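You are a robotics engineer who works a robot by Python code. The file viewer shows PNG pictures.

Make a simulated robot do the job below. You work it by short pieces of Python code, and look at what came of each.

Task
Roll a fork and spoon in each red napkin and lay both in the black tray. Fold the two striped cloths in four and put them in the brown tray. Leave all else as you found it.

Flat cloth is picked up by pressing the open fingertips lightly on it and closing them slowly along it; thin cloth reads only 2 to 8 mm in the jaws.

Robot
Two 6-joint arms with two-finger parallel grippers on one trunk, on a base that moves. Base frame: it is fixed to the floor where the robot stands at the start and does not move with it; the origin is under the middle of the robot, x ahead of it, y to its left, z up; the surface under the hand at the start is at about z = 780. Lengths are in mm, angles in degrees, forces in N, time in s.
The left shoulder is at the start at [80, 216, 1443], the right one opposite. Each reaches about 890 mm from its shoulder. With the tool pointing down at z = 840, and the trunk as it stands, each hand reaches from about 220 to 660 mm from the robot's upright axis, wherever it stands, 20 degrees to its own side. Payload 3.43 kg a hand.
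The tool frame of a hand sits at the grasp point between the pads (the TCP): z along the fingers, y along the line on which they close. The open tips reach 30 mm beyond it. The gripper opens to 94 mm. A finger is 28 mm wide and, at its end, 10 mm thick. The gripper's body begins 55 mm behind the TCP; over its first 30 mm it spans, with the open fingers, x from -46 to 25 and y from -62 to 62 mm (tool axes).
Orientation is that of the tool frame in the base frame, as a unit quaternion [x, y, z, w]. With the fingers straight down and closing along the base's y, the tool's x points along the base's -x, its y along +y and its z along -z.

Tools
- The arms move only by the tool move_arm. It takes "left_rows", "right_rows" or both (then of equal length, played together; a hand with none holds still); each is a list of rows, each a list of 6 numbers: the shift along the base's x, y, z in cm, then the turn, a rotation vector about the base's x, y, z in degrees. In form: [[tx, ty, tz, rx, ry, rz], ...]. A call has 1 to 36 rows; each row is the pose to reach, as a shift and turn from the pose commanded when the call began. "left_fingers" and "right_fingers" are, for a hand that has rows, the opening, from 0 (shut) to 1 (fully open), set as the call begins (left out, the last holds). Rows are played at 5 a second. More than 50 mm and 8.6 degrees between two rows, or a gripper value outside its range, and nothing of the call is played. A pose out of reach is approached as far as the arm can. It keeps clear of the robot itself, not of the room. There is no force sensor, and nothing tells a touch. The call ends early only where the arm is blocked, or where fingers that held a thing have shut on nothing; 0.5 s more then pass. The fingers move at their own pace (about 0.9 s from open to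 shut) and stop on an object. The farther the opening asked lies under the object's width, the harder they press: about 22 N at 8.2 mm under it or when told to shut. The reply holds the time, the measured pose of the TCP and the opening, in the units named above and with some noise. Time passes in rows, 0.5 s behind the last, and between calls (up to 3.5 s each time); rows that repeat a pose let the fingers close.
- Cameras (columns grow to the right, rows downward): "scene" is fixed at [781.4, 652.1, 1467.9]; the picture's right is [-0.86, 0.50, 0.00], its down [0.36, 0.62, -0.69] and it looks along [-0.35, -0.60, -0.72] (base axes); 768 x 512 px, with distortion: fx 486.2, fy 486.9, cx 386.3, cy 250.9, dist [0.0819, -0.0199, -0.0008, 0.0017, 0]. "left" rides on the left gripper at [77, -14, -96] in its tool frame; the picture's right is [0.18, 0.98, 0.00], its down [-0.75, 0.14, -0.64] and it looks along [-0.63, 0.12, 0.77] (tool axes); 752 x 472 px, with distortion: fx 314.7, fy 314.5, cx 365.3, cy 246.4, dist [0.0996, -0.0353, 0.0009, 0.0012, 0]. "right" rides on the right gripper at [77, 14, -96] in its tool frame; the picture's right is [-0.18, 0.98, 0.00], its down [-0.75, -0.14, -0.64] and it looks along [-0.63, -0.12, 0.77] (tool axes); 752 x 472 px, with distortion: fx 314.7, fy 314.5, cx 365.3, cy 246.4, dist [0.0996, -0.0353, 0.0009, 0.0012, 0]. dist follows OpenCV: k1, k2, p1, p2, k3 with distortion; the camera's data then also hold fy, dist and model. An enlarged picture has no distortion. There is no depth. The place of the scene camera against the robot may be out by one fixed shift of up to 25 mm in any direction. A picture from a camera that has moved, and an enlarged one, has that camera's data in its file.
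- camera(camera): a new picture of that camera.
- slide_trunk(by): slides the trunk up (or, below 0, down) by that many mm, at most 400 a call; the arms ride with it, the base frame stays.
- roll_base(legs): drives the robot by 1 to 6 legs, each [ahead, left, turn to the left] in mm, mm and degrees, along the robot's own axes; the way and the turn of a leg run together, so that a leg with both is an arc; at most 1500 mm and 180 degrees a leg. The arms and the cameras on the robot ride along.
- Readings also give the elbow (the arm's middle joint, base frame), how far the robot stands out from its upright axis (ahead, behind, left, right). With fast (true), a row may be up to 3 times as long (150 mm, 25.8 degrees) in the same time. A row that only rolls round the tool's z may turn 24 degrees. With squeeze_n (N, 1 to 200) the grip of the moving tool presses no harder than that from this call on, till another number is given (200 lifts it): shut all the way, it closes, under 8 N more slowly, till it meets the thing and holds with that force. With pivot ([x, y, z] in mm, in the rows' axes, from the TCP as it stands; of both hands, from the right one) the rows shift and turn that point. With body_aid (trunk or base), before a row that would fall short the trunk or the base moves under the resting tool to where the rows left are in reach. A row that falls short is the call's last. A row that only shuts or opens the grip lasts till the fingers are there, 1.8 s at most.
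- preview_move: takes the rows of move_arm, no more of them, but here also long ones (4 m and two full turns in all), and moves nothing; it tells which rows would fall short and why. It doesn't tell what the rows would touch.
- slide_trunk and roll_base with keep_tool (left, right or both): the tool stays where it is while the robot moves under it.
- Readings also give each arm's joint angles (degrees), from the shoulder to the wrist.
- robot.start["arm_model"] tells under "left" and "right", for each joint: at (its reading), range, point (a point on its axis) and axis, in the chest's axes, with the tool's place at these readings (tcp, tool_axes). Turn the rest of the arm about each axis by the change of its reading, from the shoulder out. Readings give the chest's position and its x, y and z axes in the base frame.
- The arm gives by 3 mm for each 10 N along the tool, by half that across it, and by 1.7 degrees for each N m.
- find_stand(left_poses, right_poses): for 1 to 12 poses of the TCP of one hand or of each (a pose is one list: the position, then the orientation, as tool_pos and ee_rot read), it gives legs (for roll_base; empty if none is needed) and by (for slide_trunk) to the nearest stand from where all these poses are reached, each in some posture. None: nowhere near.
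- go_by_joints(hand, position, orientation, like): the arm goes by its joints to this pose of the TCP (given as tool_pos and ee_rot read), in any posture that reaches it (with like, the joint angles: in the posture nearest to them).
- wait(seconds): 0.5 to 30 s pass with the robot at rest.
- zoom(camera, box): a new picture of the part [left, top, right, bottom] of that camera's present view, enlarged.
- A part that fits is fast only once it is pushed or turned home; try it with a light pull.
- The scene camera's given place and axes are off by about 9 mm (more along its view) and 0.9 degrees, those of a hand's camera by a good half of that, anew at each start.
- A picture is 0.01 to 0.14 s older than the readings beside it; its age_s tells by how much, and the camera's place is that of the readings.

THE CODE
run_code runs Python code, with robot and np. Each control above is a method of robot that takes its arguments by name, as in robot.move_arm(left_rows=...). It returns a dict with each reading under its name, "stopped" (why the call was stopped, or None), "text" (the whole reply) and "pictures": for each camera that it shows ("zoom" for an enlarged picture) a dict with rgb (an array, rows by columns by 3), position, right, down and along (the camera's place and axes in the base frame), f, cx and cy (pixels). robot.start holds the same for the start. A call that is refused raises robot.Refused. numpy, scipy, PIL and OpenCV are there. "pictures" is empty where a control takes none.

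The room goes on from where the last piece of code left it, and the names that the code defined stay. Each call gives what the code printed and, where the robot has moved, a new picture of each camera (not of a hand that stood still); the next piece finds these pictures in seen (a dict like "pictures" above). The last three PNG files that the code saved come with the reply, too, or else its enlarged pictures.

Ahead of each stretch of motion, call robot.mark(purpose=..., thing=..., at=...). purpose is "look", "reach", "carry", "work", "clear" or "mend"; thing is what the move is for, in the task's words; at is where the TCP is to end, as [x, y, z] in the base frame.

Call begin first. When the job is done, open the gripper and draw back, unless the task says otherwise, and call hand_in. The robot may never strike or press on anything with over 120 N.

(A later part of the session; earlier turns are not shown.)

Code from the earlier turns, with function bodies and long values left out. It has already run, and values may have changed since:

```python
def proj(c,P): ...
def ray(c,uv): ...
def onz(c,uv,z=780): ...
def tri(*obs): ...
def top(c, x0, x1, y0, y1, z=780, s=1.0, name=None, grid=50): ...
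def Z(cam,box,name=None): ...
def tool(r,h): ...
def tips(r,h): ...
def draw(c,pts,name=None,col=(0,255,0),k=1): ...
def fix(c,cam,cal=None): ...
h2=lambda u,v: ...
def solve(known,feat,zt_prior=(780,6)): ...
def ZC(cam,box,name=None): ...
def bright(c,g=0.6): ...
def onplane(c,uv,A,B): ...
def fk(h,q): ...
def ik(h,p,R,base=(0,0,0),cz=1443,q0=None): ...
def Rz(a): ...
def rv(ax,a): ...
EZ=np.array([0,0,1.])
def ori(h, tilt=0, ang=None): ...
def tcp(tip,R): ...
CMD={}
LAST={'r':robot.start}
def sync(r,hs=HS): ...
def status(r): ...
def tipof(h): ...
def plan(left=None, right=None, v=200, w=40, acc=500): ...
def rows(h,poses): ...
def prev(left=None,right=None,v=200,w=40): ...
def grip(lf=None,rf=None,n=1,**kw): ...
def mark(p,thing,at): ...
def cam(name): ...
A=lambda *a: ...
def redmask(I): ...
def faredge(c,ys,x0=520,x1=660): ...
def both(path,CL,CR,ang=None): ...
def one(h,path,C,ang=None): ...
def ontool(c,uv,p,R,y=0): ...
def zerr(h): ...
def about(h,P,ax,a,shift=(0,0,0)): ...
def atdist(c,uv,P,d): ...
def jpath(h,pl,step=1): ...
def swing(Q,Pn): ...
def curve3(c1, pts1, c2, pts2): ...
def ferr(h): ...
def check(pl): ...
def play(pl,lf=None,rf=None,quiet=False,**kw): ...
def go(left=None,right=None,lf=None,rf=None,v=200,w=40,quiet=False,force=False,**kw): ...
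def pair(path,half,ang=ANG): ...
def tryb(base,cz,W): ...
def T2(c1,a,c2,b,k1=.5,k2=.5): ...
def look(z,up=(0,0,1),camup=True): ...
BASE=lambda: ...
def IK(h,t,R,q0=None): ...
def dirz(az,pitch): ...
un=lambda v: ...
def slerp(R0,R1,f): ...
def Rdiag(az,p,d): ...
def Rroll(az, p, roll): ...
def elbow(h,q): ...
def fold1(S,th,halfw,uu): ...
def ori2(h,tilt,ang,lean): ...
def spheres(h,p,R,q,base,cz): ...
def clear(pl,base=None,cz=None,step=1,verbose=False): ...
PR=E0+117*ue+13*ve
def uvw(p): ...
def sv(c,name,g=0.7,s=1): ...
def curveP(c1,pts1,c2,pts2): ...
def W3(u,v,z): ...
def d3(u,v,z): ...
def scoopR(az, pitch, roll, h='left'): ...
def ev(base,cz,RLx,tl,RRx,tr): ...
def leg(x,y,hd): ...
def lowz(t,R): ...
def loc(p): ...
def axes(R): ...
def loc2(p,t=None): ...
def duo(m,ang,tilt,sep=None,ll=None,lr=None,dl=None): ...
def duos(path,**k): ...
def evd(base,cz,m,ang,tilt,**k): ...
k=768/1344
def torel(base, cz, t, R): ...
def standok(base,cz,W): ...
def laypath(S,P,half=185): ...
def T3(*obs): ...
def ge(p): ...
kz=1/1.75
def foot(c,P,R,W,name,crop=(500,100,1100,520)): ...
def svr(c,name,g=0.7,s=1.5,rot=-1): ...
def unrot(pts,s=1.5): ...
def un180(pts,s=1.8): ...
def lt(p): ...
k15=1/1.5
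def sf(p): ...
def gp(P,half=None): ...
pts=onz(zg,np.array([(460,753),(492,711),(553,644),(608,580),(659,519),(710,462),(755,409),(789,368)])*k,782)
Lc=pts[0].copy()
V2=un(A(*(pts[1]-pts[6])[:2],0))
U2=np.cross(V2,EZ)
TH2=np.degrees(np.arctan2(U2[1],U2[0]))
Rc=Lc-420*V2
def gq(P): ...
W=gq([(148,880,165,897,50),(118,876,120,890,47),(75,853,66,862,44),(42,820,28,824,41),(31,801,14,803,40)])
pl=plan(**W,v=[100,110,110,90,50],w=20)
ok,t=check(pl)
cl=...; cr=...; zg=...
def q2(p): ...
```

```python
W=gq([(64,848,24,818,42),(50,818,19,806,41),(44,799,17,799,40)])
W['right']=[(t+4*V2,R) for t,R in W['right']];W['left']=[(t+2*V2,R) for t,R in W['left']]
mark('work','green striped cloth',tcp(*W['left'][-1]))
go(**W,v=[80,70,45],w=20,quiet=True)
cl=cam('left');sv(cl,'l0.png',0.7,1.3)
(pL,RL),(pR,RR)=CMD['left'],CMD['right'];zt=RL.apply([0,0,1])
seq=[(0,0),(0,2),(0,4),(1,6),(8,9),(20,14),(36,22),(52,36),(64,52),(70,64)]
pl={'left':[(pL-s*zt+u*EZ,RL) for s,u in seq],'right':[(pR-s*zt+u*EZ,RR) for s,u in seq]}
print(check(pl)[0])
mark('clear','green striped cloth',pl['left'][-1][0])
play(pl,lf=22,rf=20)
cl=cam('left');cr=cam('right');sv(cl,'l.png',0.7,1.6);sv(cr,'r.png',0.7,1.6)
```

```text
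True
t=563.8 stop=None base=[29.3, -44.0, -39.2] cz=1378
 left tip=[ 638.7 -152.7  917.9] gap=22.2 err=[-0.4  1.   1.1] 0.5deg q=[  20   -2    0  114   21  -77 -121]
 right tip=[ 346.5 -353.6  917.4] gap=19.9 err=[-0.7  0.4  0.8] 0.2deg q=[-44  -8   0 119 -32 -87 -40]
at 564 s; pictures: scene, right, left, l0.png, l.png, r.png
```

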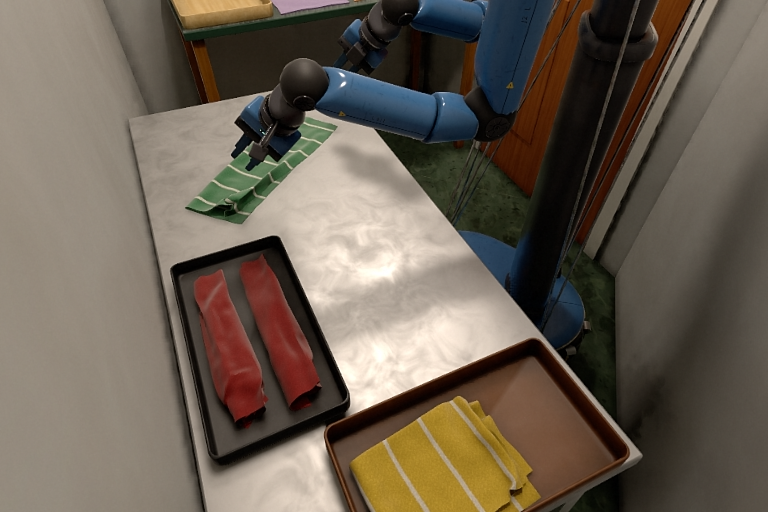

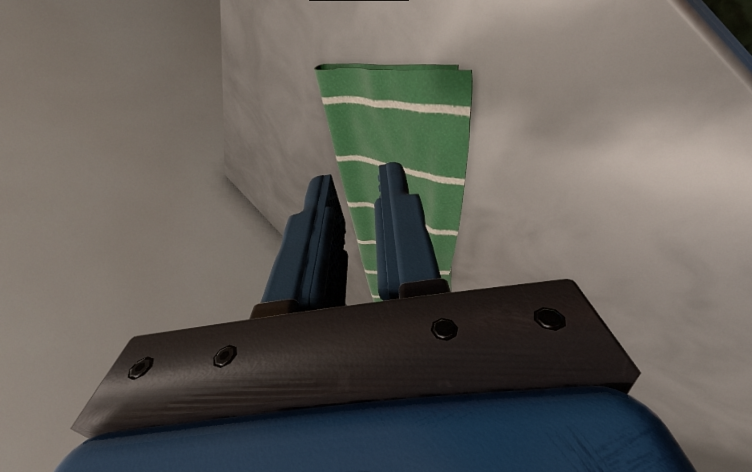

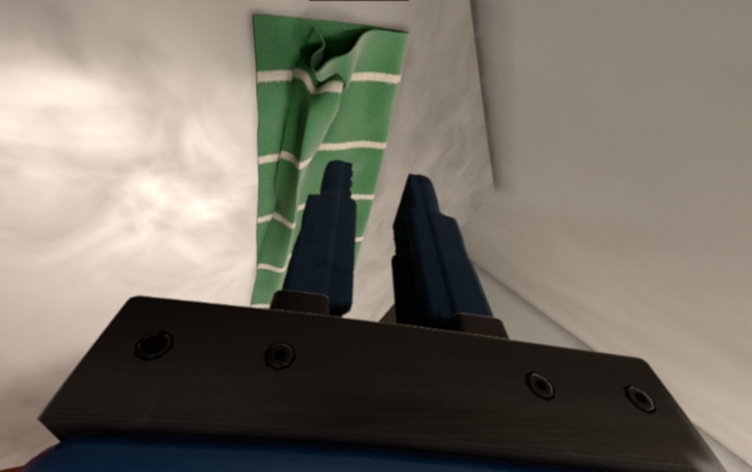

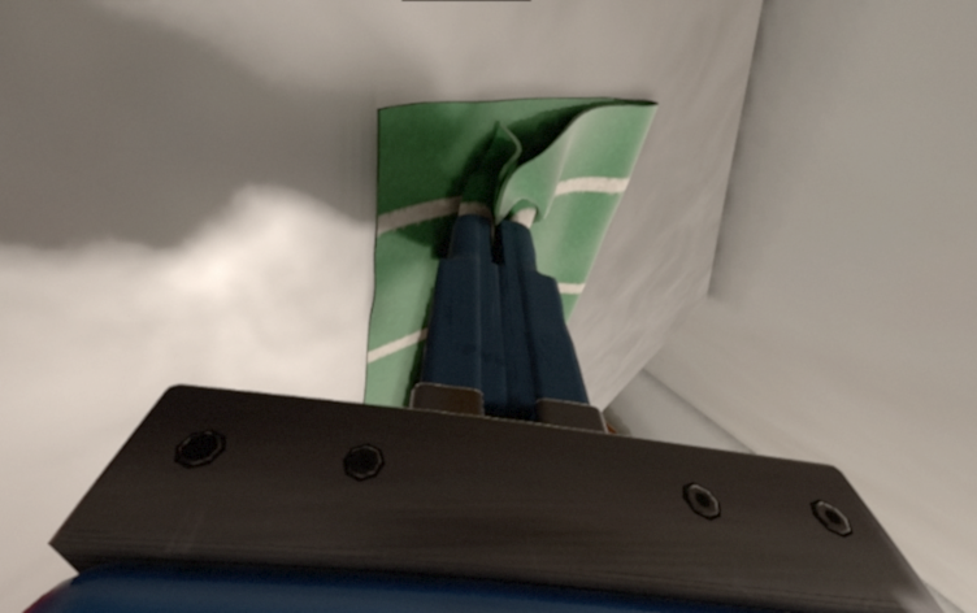

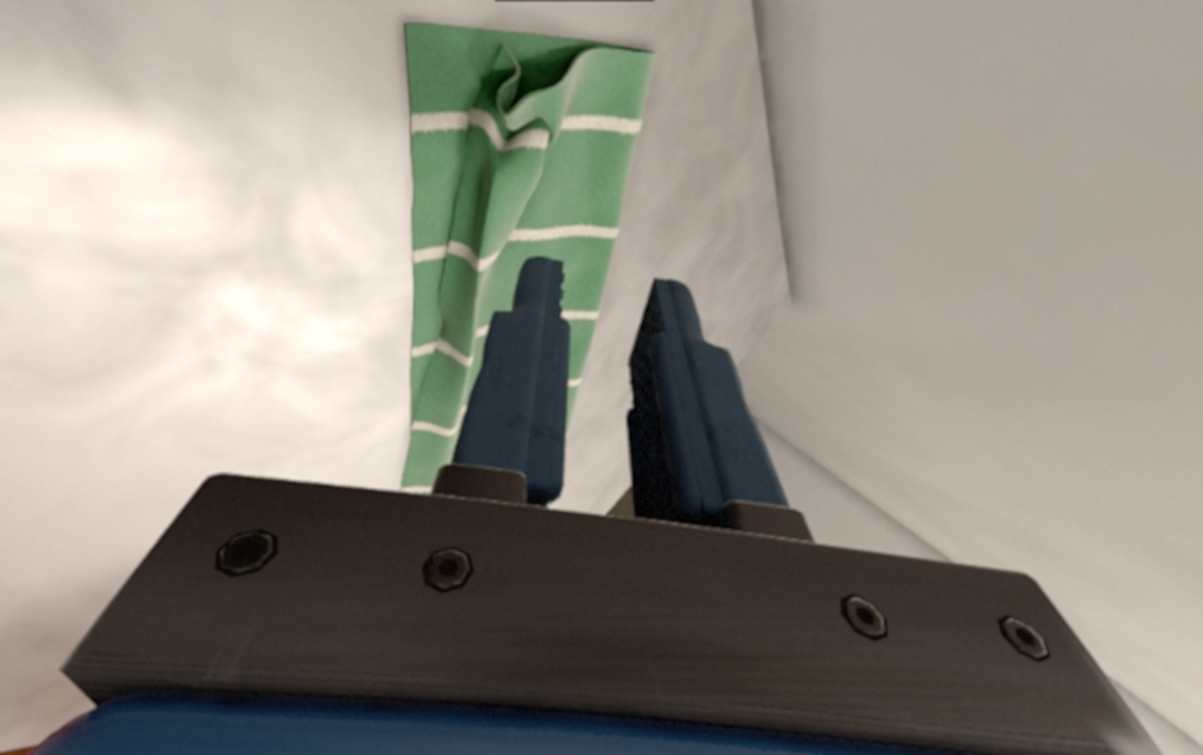

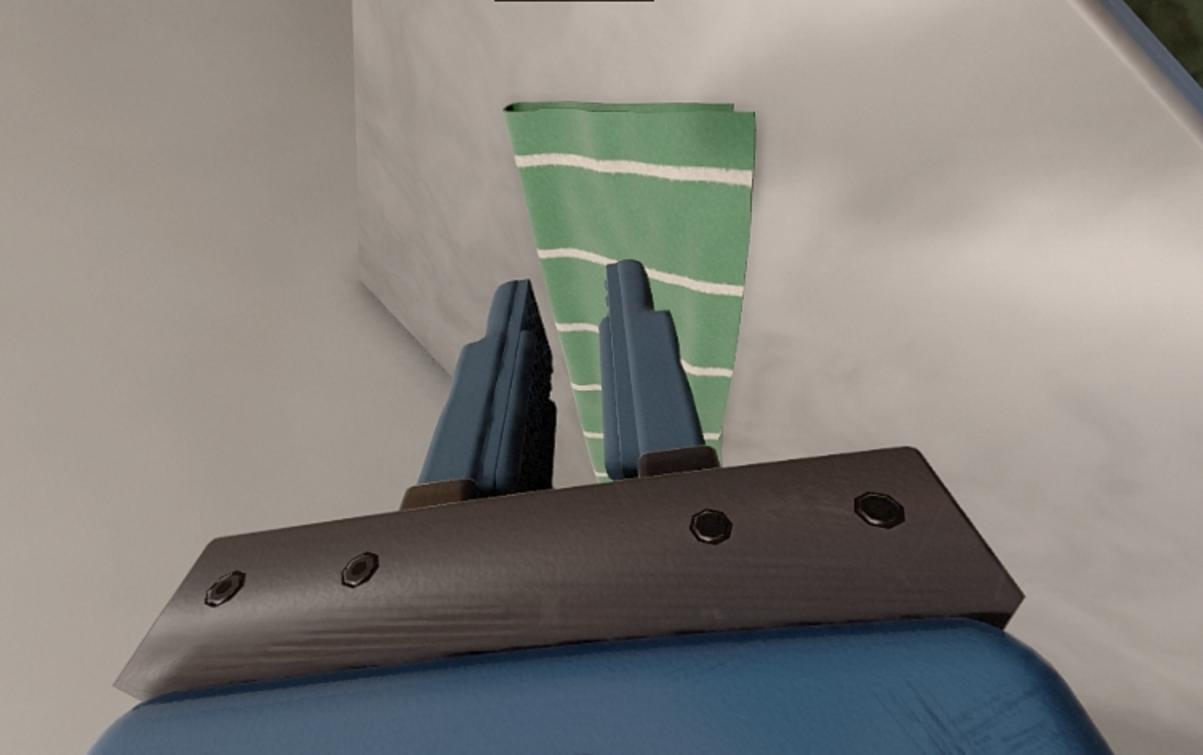

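```python
zl=ZC('left',[235,0,425,170]);sv(zl,'lz.png',0.7,1.75);zg=ZC('scene',[180,170,270,230]);sv(zg,'gz.png',0.6,1.75)
```

```text
at 564 s; pictures: lz.png, gz.png
```

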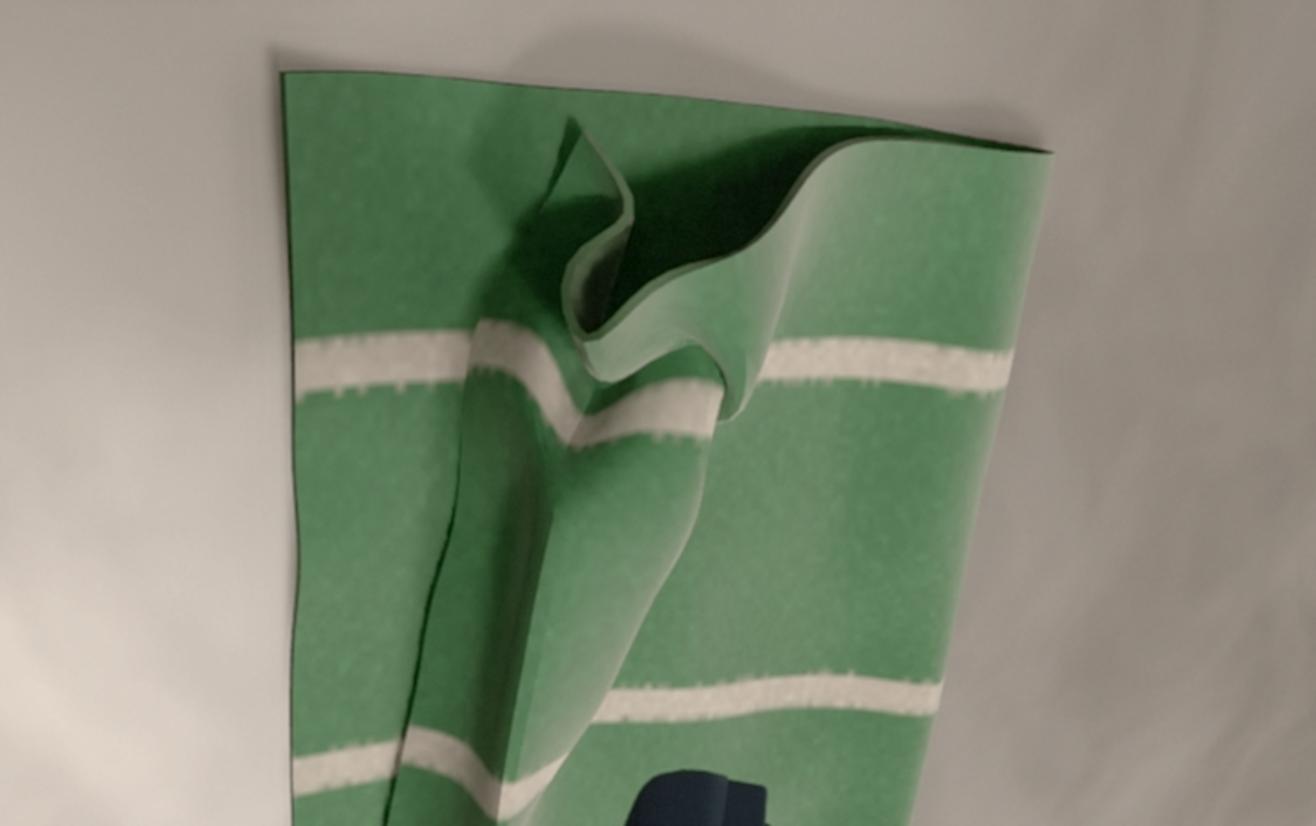

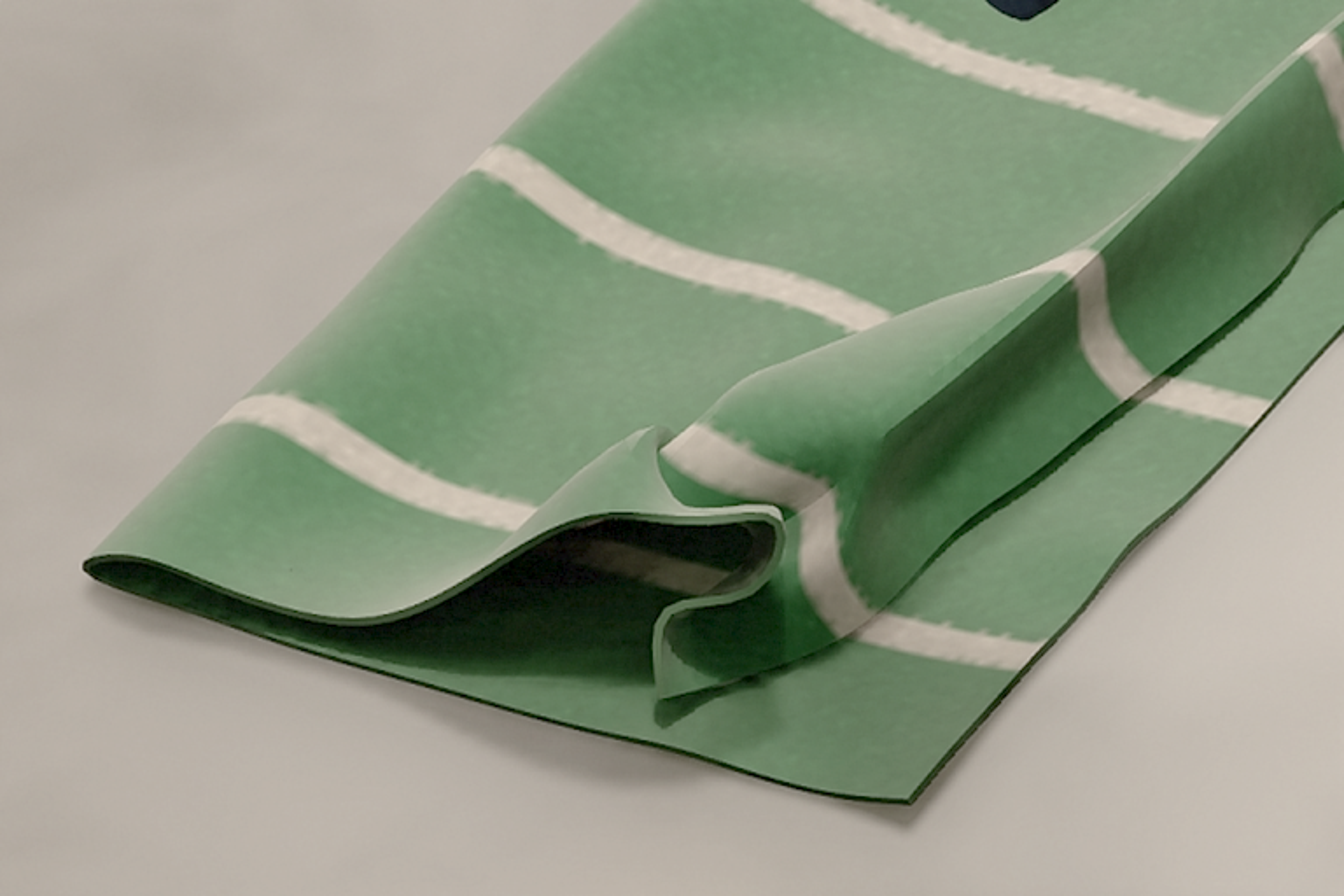

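```python
print('top edge on z=784')
for uv in [(573,118),(540,210),(478,322),(462,420),(455,510),(430,600),(405,730)]: print(q2(onz(zl,np.array([uv])*kz,784.5)))
print('tri')
for a,b in [((573,118),(658,697)),((474,345),(860,622)),((403,745),(1140,392)),((575,440),(825,495)),((503,812),(1088,255)),((590,338),(778,515)),((283,72),(912,803)),((295,372),(1035,655)),((293,778),(1262,413)),((1052,152),(85,565))]:
    print(q2(tri((zl,tuple(np.array(a)*kz)),(zg,tuple(np.array(b)*k)))[0]))
```

```text
top edge on z=784
[ 49.9 419.2 784.5]
[ 45.8 408.4 784.5]
[ 36.9 394.7 784.5]
[ 34.9 382.1 784.5]
[ 34.3 369.9 784.5]
[ 30.5 357.  784.5]
[ 26.8 337.  784.5]
tri
[ 46.3 420.1 790.1]
[ 35.2 391.6 784.6]
[ 25.6 334.1 784.4]
[ 42.3 384.  799.7]
[ 28.6 334.5 809. ]
[ 36.4 399.8 810.4]
[  8.7 420.3 784.1]
[  9.6 387.8 783.6]
[  8.1 330.5 782.8]
[142.  421.4 784.8]
at 564 s; pictures: none, as the robot has not moved
```

```python
def Q2(u,v,z): return Rc+u*U2+v*V2+A(0,0,z)
RL=ori2('left',0,TH2,0)
Wl=[(Q2(50,368,850),ori2('left',10,TH2,0)),(Q2(55,366,812),RL),(Q2(54,366,790),RL),(Q2(52,366,783.3),RL),(Q2(35,366,783.3),RL),(Q2(33,366,795),RL),(Q2(25,366,860),ori2('left',12,TH2,0))]
pl=plan(left=Wl,v=[150,90,50,35,35,60,130],w=35);ok,t=check(pl);print(ok,t[:200],min(p[2]-30 for p,R in pl['left']))
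if ok:
    mark('work','green striped cloth',tcp(*Wl[4]));play(pl,lf=0)
    zl=ZC('left',[215,0,520,230]);sv(zl,'lz.png',0.7,1.5);zg=ZC('scene',[180,170,270,230]);sv(zg,'gz.png',0.6,1.5)
```

```text
True every row is in reach 783.3
t=567.9 stop=None base=[29.3, -44.0, -39.2] cz=1378
 left tip=[ 644.5 -181.9  861.1] gap=0.0 err=[-0.1  0.6  1.1] 0.4deg q=[  10   14    0   92    4  -95 -111]
 right tip=[ 346.3 -353.8  917.1] gap=19.9 err=[-0.9  0.2  0.5] 0.2deg q=[-44  -8   0 119 -32 -87 -40]
at 568 s; pictures: scene, left, lz.png, gz.png
```

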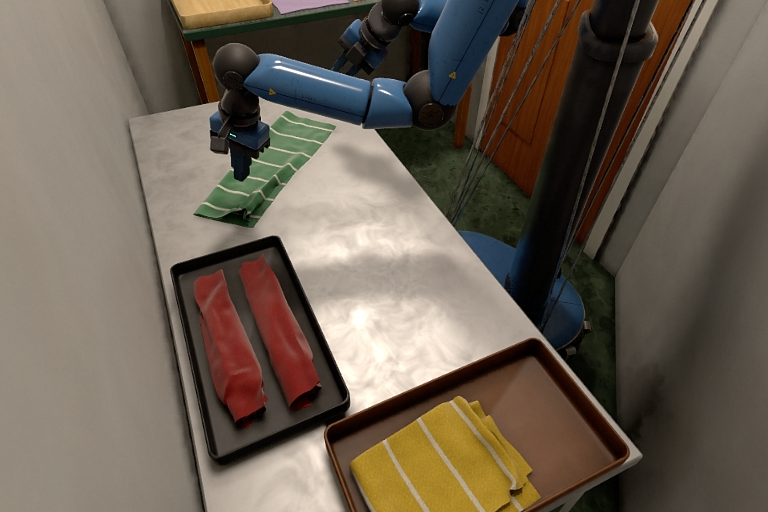

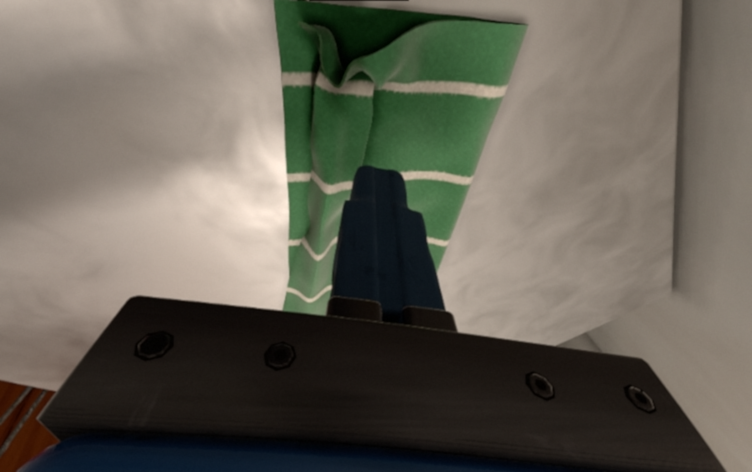

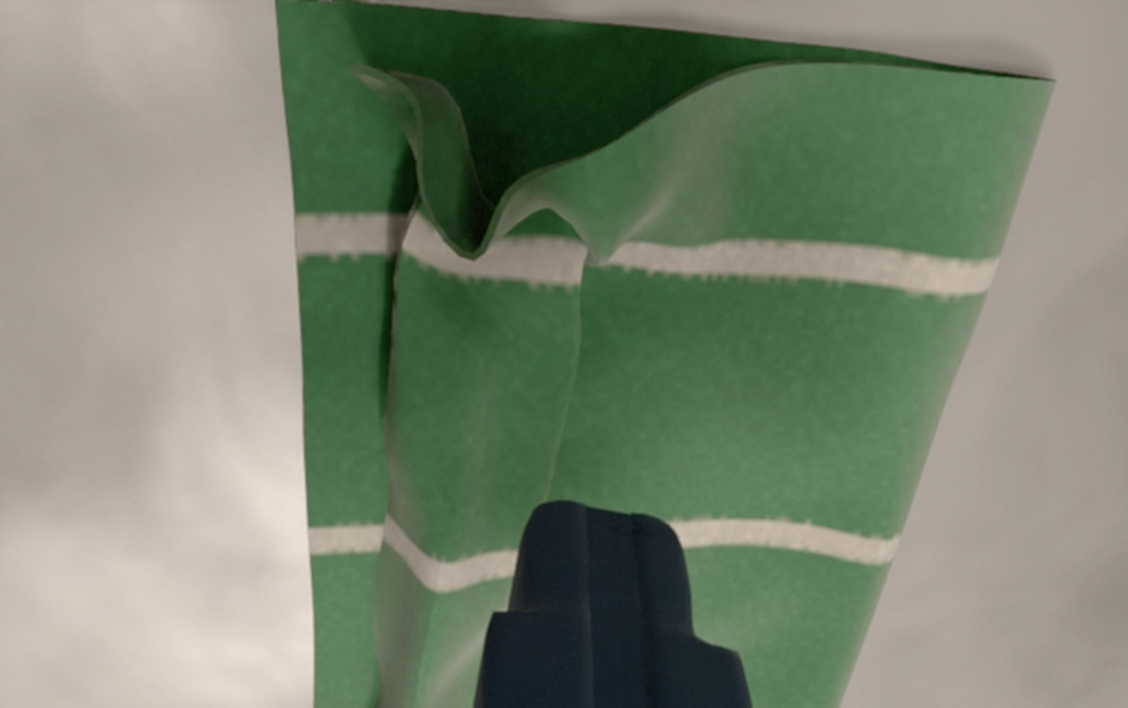

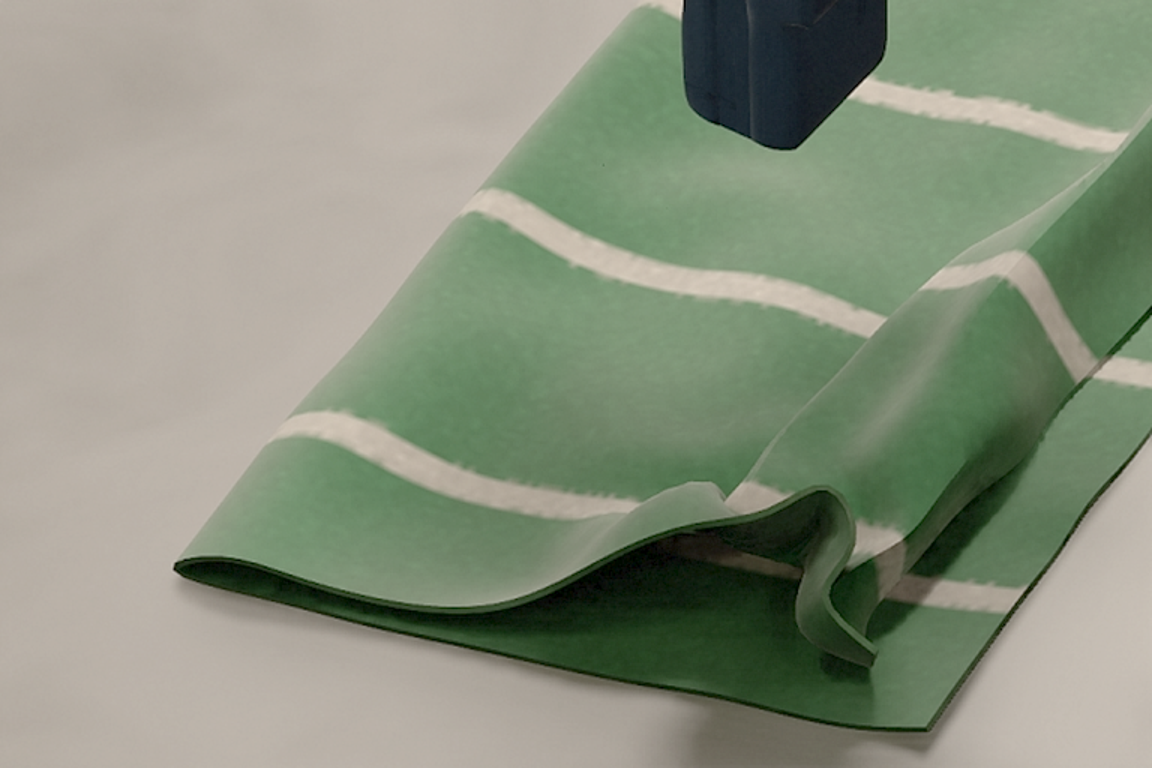

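```python
cr=cam('right');zr=ZC('right',[295,40,495,170]);sv(zr,'rz.png',0.7,1.5);zg=ZC('scene',[265,95,355,155]);sv(zg,'gz.png',0.7,1.75)
```

```text
at 568 s; pictures: rz.png, gz.png
```

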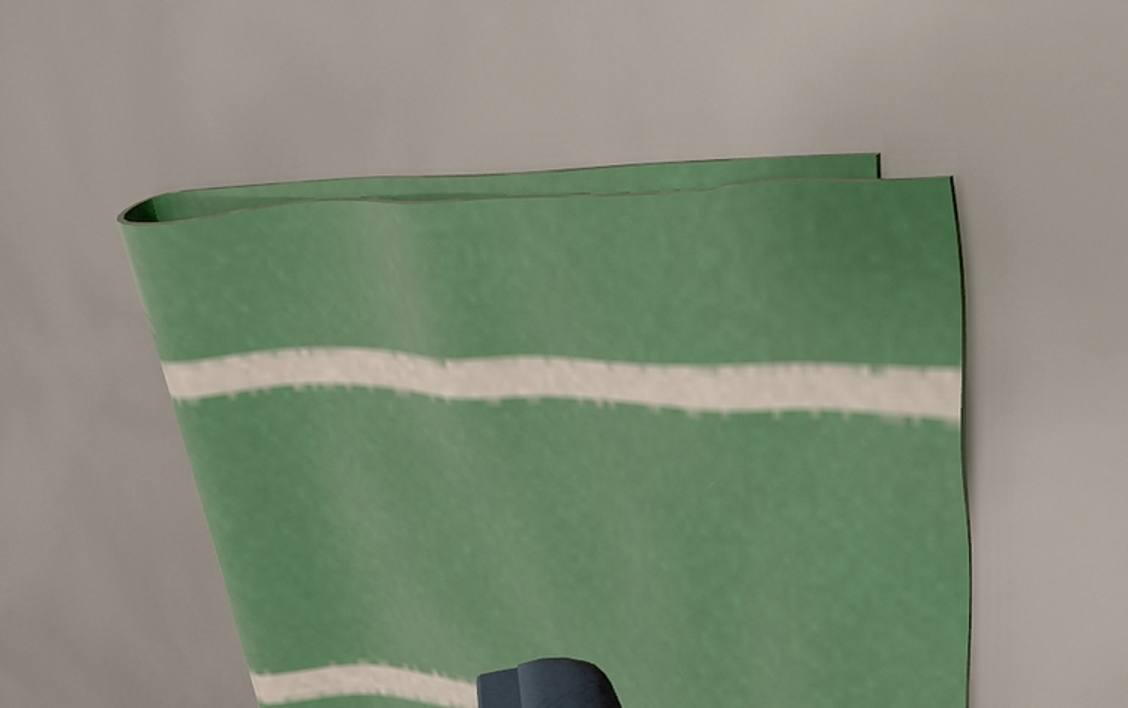

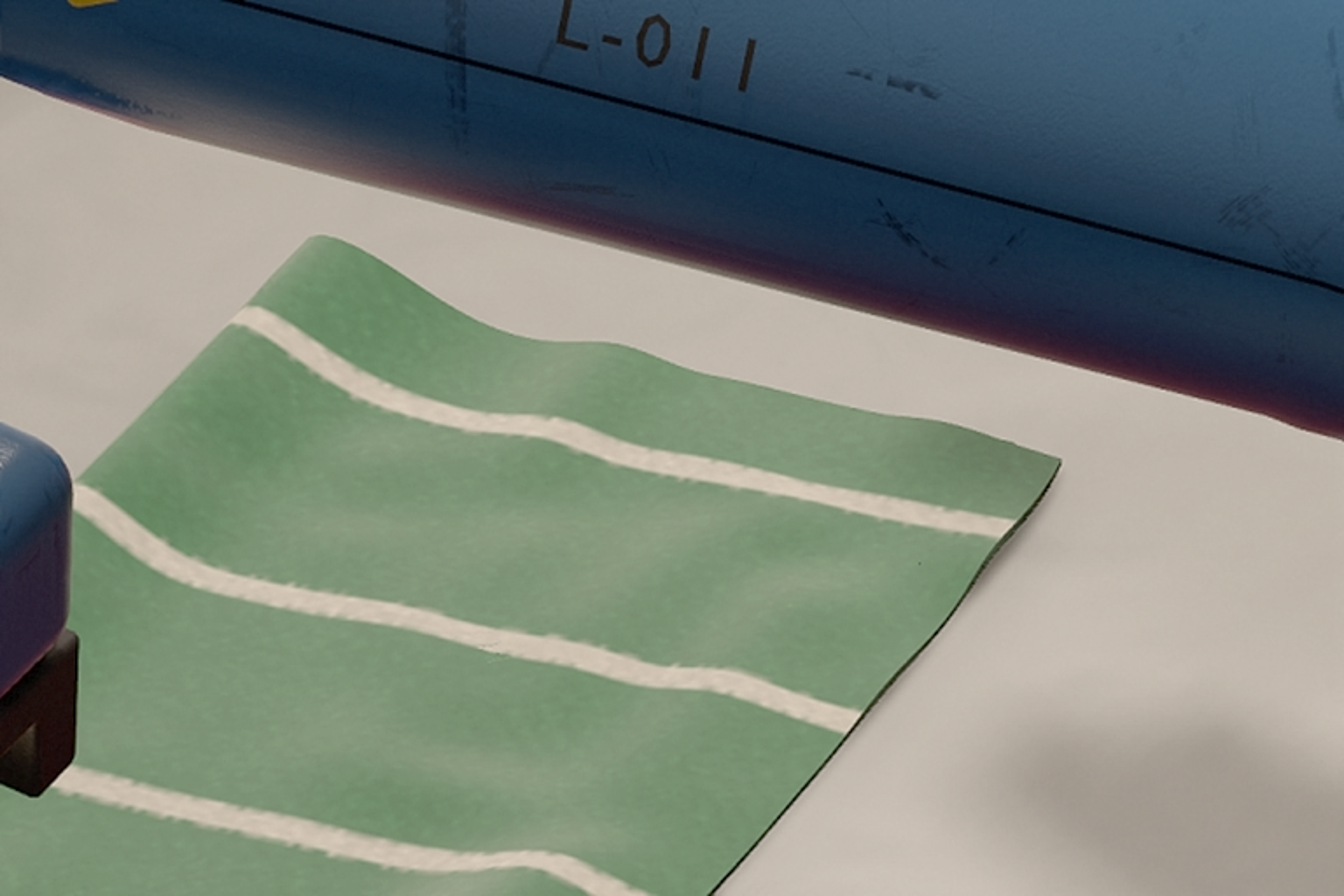

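```python
print('old right pinch',uvw(PR))
pb=onz(zr,np.array([(879,154),(540,173),(180,192)])*k15,782.3);print(pb.tolist())
Pf=T3((zr,(119,220),k15),(zg,(310,238),k));Pt=T3((zr,(953,177),k15),(zg,(1061,460),k))
print(onz(zr,np.array([(962,395),(969,700)])*k15,784).tolist())
E0=pb[0].copy();E0[2]=781;ue=un(A(*(pb[2]-pb[0])[:2],0));ve=np.cross(EZ,ue);ang2=np.degrees(np.arctan2(ve[1],ve[0]));print(E0,ue,ang2,uvw(Pf),uvw(Pt),[uvw(p) for p in pb])
B2=tuple((E0-183*ue-347*ve)[:2])+(ang2-47,);print(B2)
for B in [B2,(B2[0]-15,B2[1]-10,B2[2]+2)]:
    print(ev(B,1378,scoopR(ang2-8,31,-53),W3(85,20,35),ori2('right',28,ang2,27),W3(112,26,97)))
    print(ev(B,1378,scoopR(ang2-8,31,-45),W3(72,-45,50),ori2('right',28,ang2,27),W3(112,26,97)))
    print(ev(B,1378,scoopR(ang2-12,33,-30),W3(0,-50,95),ori2('right',5,ang2,8),W3(112,13,3)))
```

```text
old right pinch [117.  13.   0.]
[[353.2, -384.4, 782.3], [388.0, -424.8, 782.3], [437.8, -482.8, 782.3]]
[ 439.9 -484.4  794.3] [0.3 0.3]
[ 348.8 -374.7  782.1] [0.5 0.5]
[[367.6, -357.1, 784.0], [400.8, -328.3, 784.0]]
[ 353.2 -384.4  781. ] [ 0.65193295 -0.75827662  0.        ] 40.6874968560611 [132.4   0.5  13.3] [-10.2   3.    1.1] [array([0. , 0. , 1.3]), array([53.3,  0. ,  1.3]), array([129.8,   0. ,   1.3])]
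(np.float64(-29.225716429607587), np.float64(-471.85611135478985), np.float64(-6.312503143938898))
(26, [-51, -2, 0, 85, -59, -86, 59], 0, [-20, 11, 0, 91, 37, -91, -120], 0, array([280., -49.]))
(20, [-62, -3, 0, 88, -58, -97, 55], 0, [-20, 11, 0, 91, 37, -91, -120], 0, array([226., -88.]))
(24, [-68, -16, 0, 110, -57, -103, 34], 0, [-32, 17, 0, 75, 9, -89, -106], 0, array([165., -28.]))
(26, [-49, -1, 0, 84, -60, -83, 57], 0, [-18, 13, 0, 89, 36, -90, -120], 0, array([292., -48.]))
(23, [-60, -2, 0, 87, -58, -94, 53], 0, [-18, 13, 0, 89, 36, -90, -120], 0, array([237., -85.]))
(27, [-65, -16, 0, 110, -57, -99, 31], 0, [-30, 19, 0, 72, 9, -88, -105], 0, array([178., -22.]))
at 568 s; pictures: none, as the robot has not moved
```

```python
B2=(-45,-482,-4)
RRw=ori2('right',5,ang2,8);tRw=W3(113,13,85)
RLw=scoopR(ang2-12,42,-25);tLw=W3(15,-15,115)
tl,RL=torel(B2,1378,tLw,RLw);tr,RR=torel(B2,1378,tRw,RRw)
print(ev(B2,1378,RLw,tLw,RRw,tRw),ev(B2,1378,RLw,tLw,RRw,W3(113,13,2))[0],ev(B2,1378,RLw,tLw,ori2('right',28,ang2,27),W3(112,26,97))[0])
pl=plan(left=[(tl,RL)],right=[(tr,RR)],v=200,w=40);c=clear(pl,step=1);ok,t=check(pl);print(np.round(tl),np.round(tr),c,ok,t[:300])
if ok and min(c)>10:
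    mark('reach','green striped cloth',tcp(tRw,RRw))
    play(pl,lf=50,rf=30,quiet=True)
    r=robot.roll_base(legs=[leg(*B2)]);sync(r);status(r)
```

```text
(20, [-52, -14, 0, 117, -48, -94, 12], 0, [-30, 19, 0, 87, 9, -103, -103], 0, array([234.,   4.])) 21 69
[ 397. -210.  896.] [ 435. -305.  866.] [162, 167, 162, 148, 127, 98, 72, 50, 37, 38, 33, 24, 20, 20] True every row is in reach
t=573.8 stop=None base=[-47.0, -475.9, -4.0] cz=1378
 left tip=[ 351.4 -396.9  897.4] gap=50.1 err=[0. 0. 0.] 0.0deg q=[-52 -14   0 118 -48 -95  11]
 right tip=[ 436.3 -454.   867.4] gap=30.0 err=[0. 0. 0.] 0.0deg q=[ -30   19    0   87    9 -103 -103]
at 574 s; pictures: scene, right, left
```

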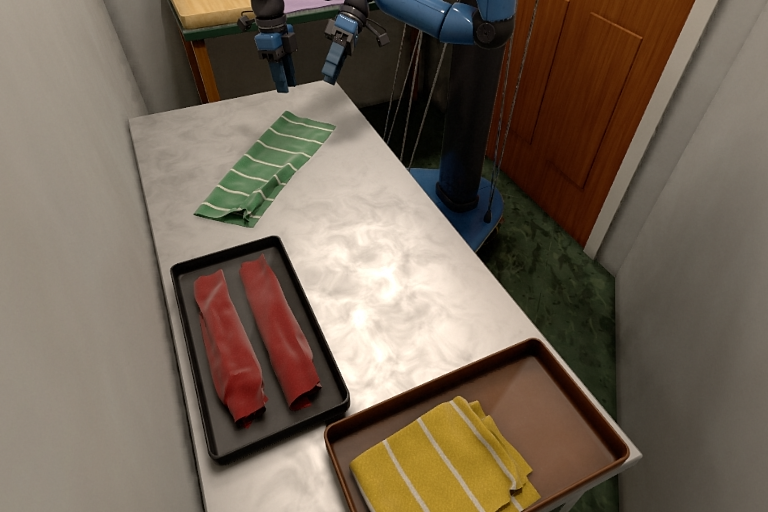

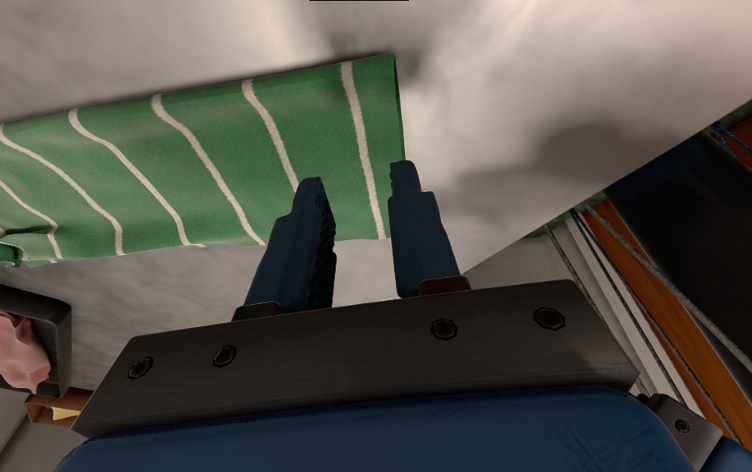

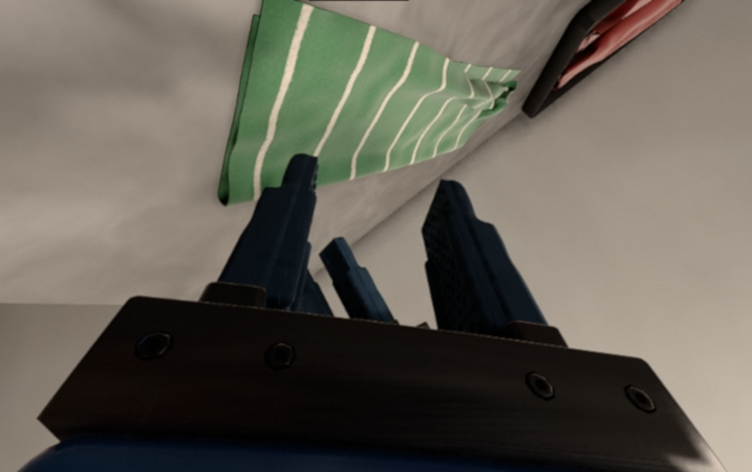

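```python
RR=ori2('right',5,ang2,8)
mark('reach','green striped cloth',tcp(W3(113,13,2),RR))
go(right=[(W3(113,13,26),RR)],v=110)
sync(LAST['r']);cr=cam('right');foot(cr,W3(113,13,3),RR,30,'r.png',(500,150,1000,500));print(uvw(tipof('right')))
```

```text
t=575.9 stop=None base=[-47.0, -476.2, -4.0] cz=1378
 left tip=[ 351.7 -399.2  897.5] gap=50.1 err=[ 0.4 -2.3  0.1] 0.2deg q=[-52 -14   0 118 -48 -95  11]
 right tip=[ 437.3 -462.7  807.5] gap=30.0 err=[ 0.6 -1.1  0.5] 0.2deg q=[ -29   18    0   78    9  -93 -105]
[114.2  12.8  26.5]
at 576 s; pictures: scene, right, r.png
```

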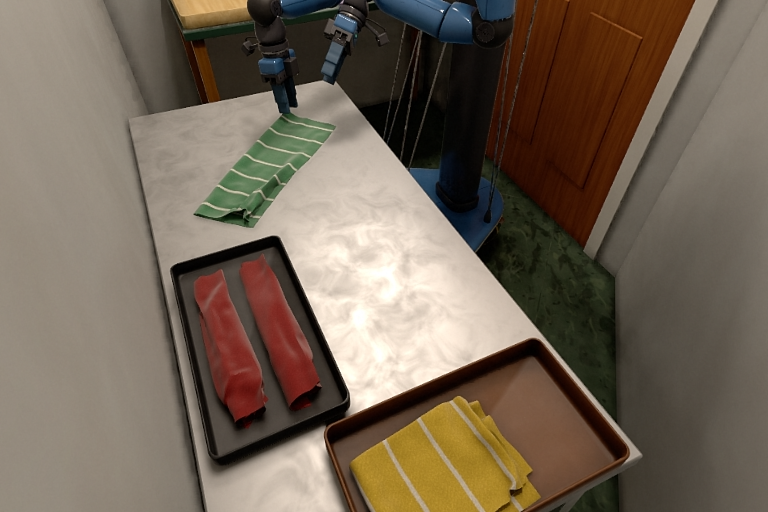

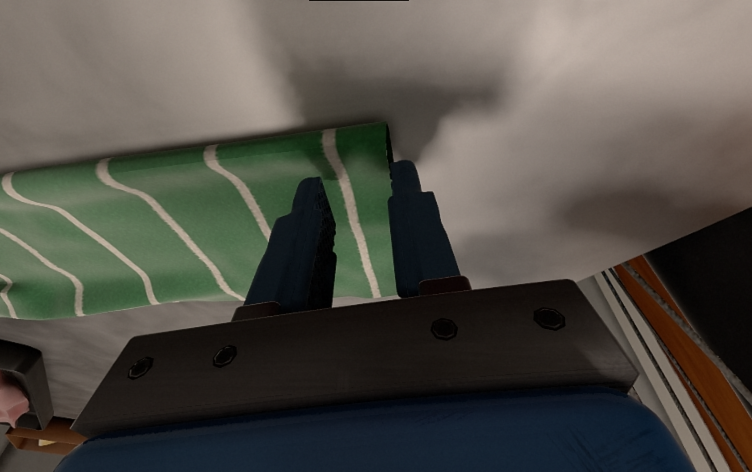

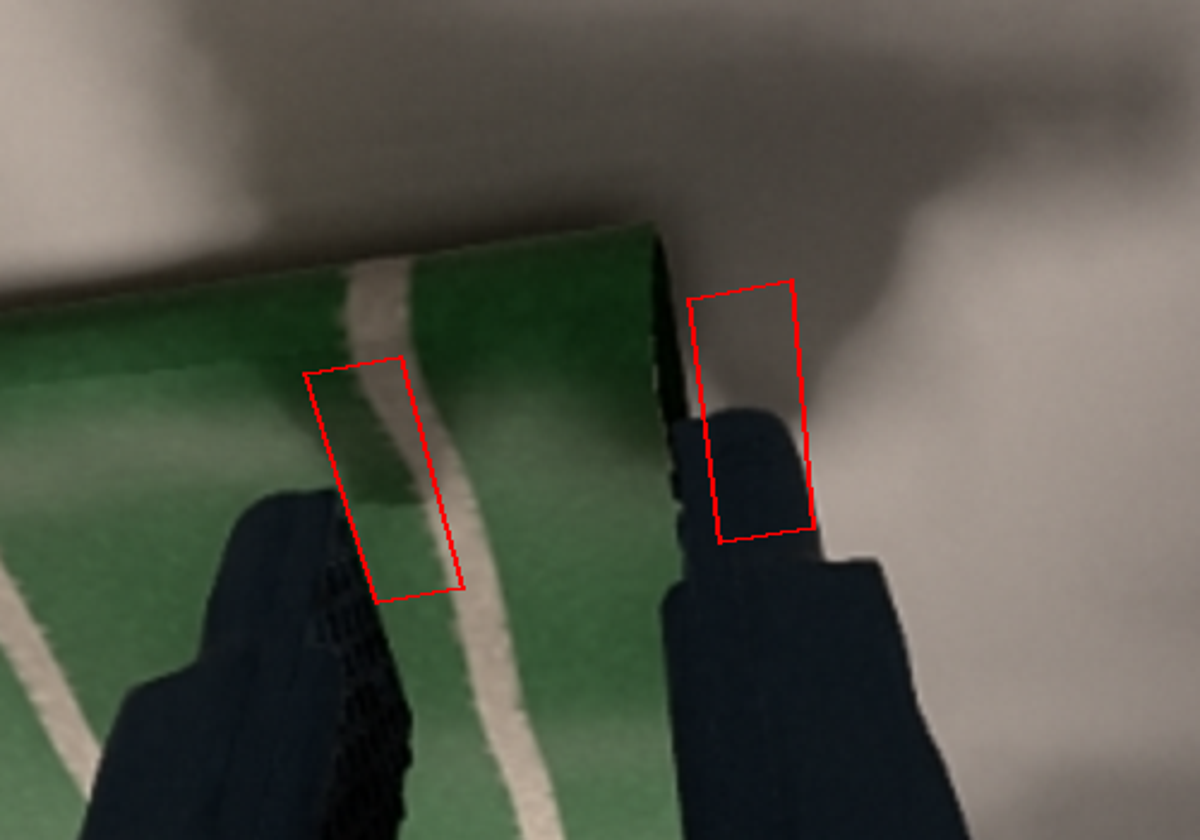

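```python
go(right=[(W3(115,12.5,1),RR)],v=45,quiet=True);print(zerr('right'))
mark('work','green striped cloth',CMD['right'][0])
grip(rf=0,squeeze_n=18)
sv(ZC('right',[280,110,450,240]),'rz.png',0.6,1.3);sv(ZC('left',[170,100,400,260]),'lz.png',0.6,1.3)
```

```text
2.4050060069029087
t=578.8 stop=None base=[-47.0, -476.2, -4.0] cz=1378
 left tip=[ 351.3 -399.1  897.6] gap=50.1 err=[-0.5  0.1  0.1] 0.1deg q=[-52 -14   0 118 -48 -95  11]
 right tip=[ 438.3 -463.1  784. ] gap=9.3 err=[0.4 0.2 2. ] 0.5deg q=[ -29   18    0   73    9  -88 -106]
at 579 s; pictures: scene, right, rz.png, lz.png
```

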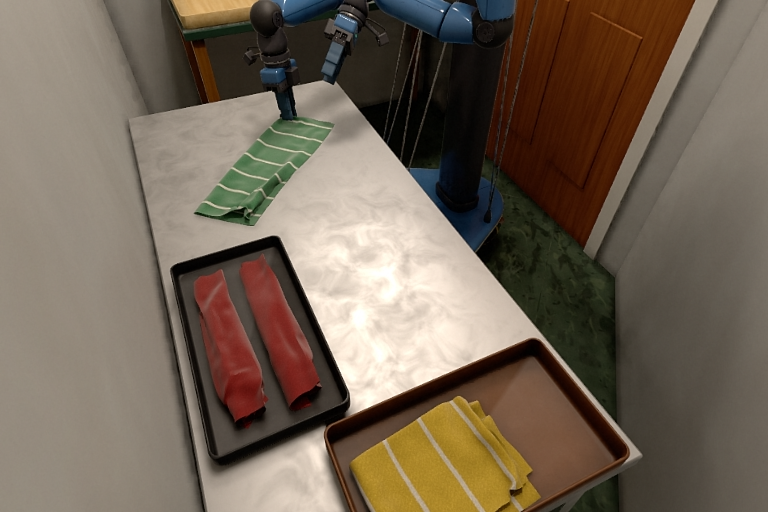

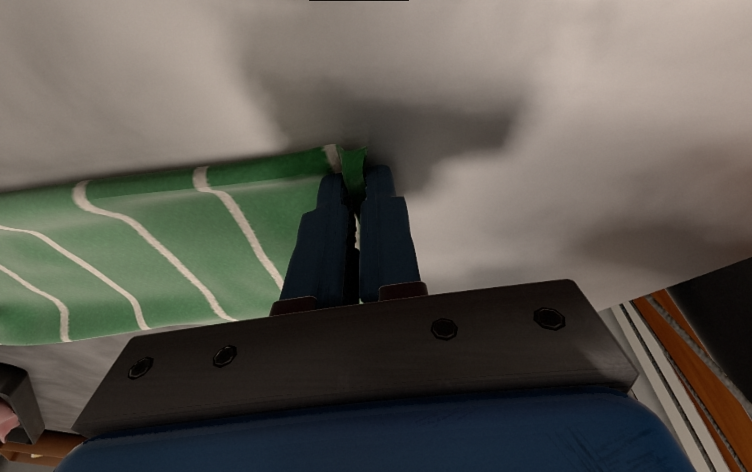

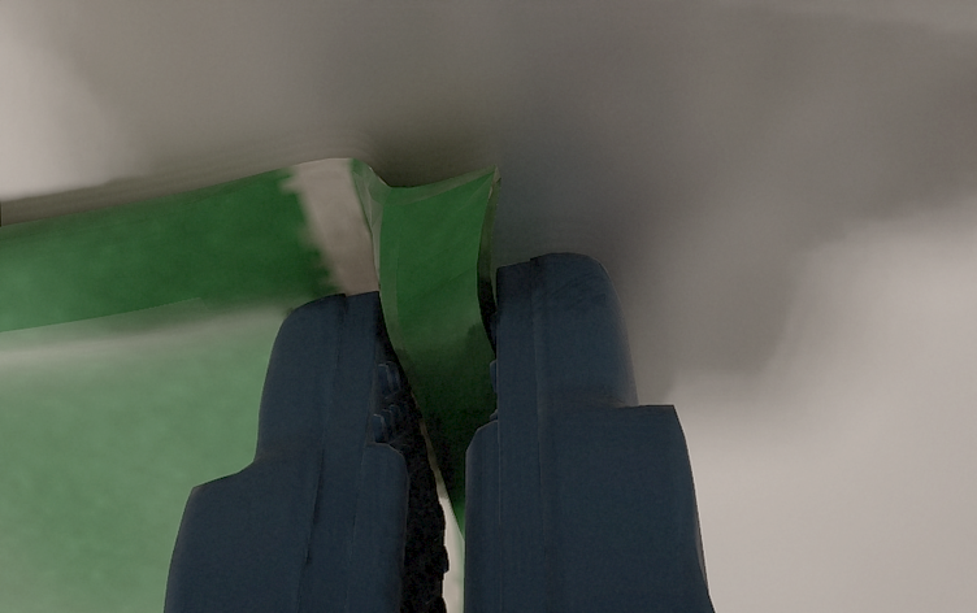

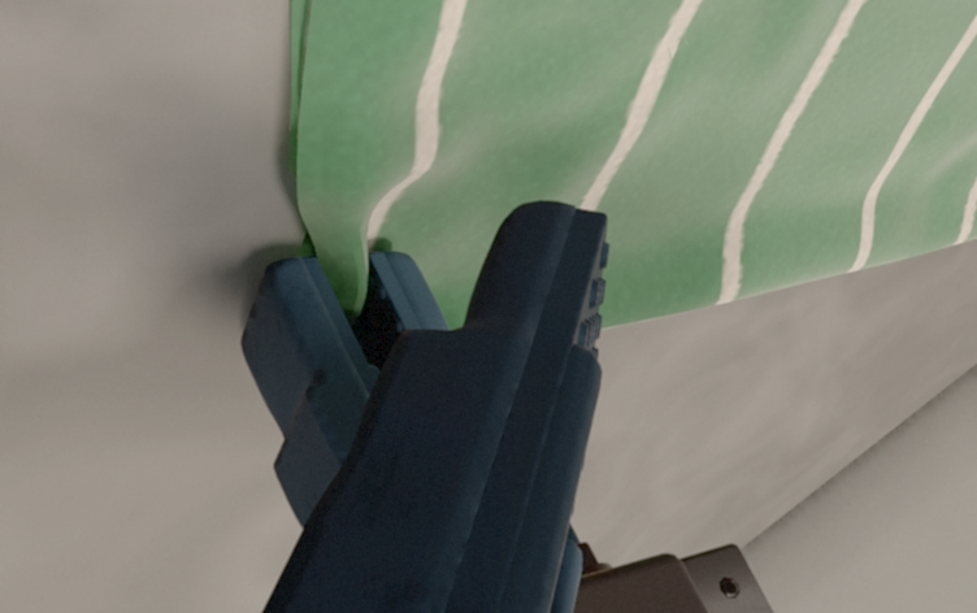

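```python
p0,R0=CMD['right']
play({'right':[(p0+A(0,0,1.5),R0)]*4},rf=0,squeeze_n=200)
sv(ZC('right',[280,110,450,240]),'rz.png',0.6,1.3)
```

```text
t=579.6 stop=None base=[-47.0, -476.2, -4.0] cz=1378
 left tip=[ 351.4 -399.2  897.7] gap=50.1 err=[-0.3  0.   0.2] 0.0deg q=[-52 -14   0 118 -48 -95  11]
 right tip=[ 438.  -463.2  784.2] gap=9.3 err=[0.2 0.2 0.7] 0.3deg q=[ -29   18    0   73    9  -88 -106]
at 580 s; pictures: scene, rz.png
```

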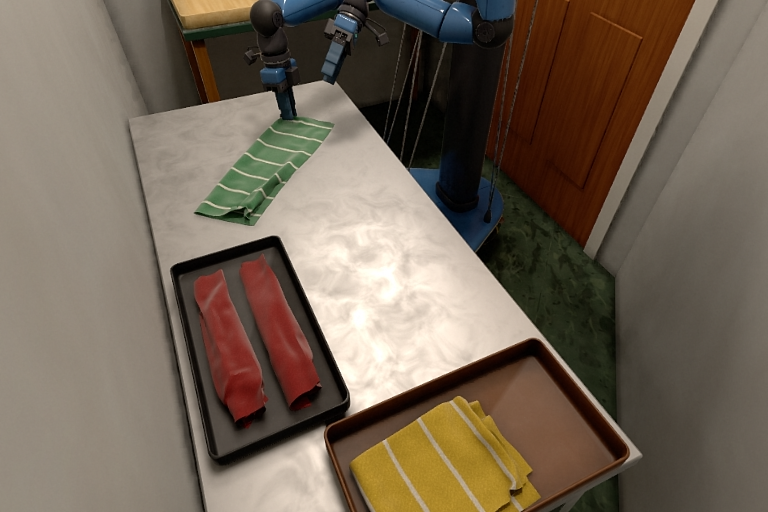

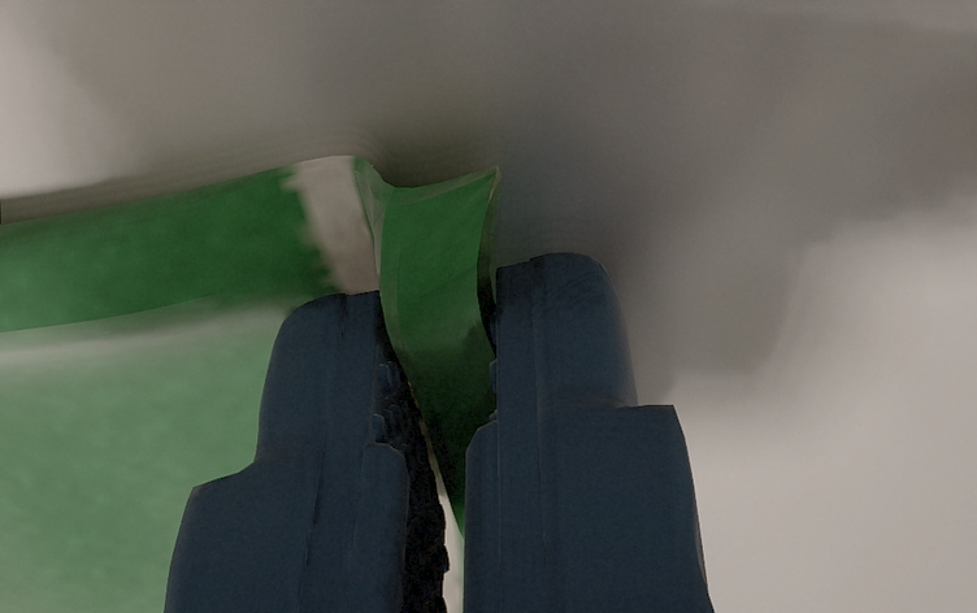

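```python
RR=ori2('right',28,ang2,25);RL=scoopR(ang2-8,31,-45)
W=dict(right=[(W3(115,14,25),ori2('right',10,ang2,11)),(W3(114,24,90),RR)],left=[(W3(22,-28,105),slerp(CMD['left'][1],RL,0.3)),(W3(58,-55,52),RL)])
pl=plan(**W,v=[60,80],w=30);c=clear(pl);ok,t=check(pl);print(c,ok,t[:300],lowz(*W['left'][-1]))
if ok and min(c)>8:
    mark('carry','green striped cloth',tcp(*W['right'][-1]));play(pl)
    zl=ZC('left',[230,50,520,310]);sv(zl,'lz.png',0.6);zr=ZC('right',[320,80,580,270]);sv(zr,'rz.png',0.6)
```

```text
[22, 19, 15, 10, 8, 8, 12, 17, 22, 23, 23] False left hand would fall short: row 7, 8, 9, 10 (row 7: the arm would meet the robot's body; short by 14.0 mm and 3.0 degrees; no clear posture reaches the last pose from here; it does with the base -71.0 mm ahead and -71.0 to the left; it does with the tool turned by [-10.0, 6.0, -9.0] degrees about th (43, 70)
at 580 s; pictures: scene
```

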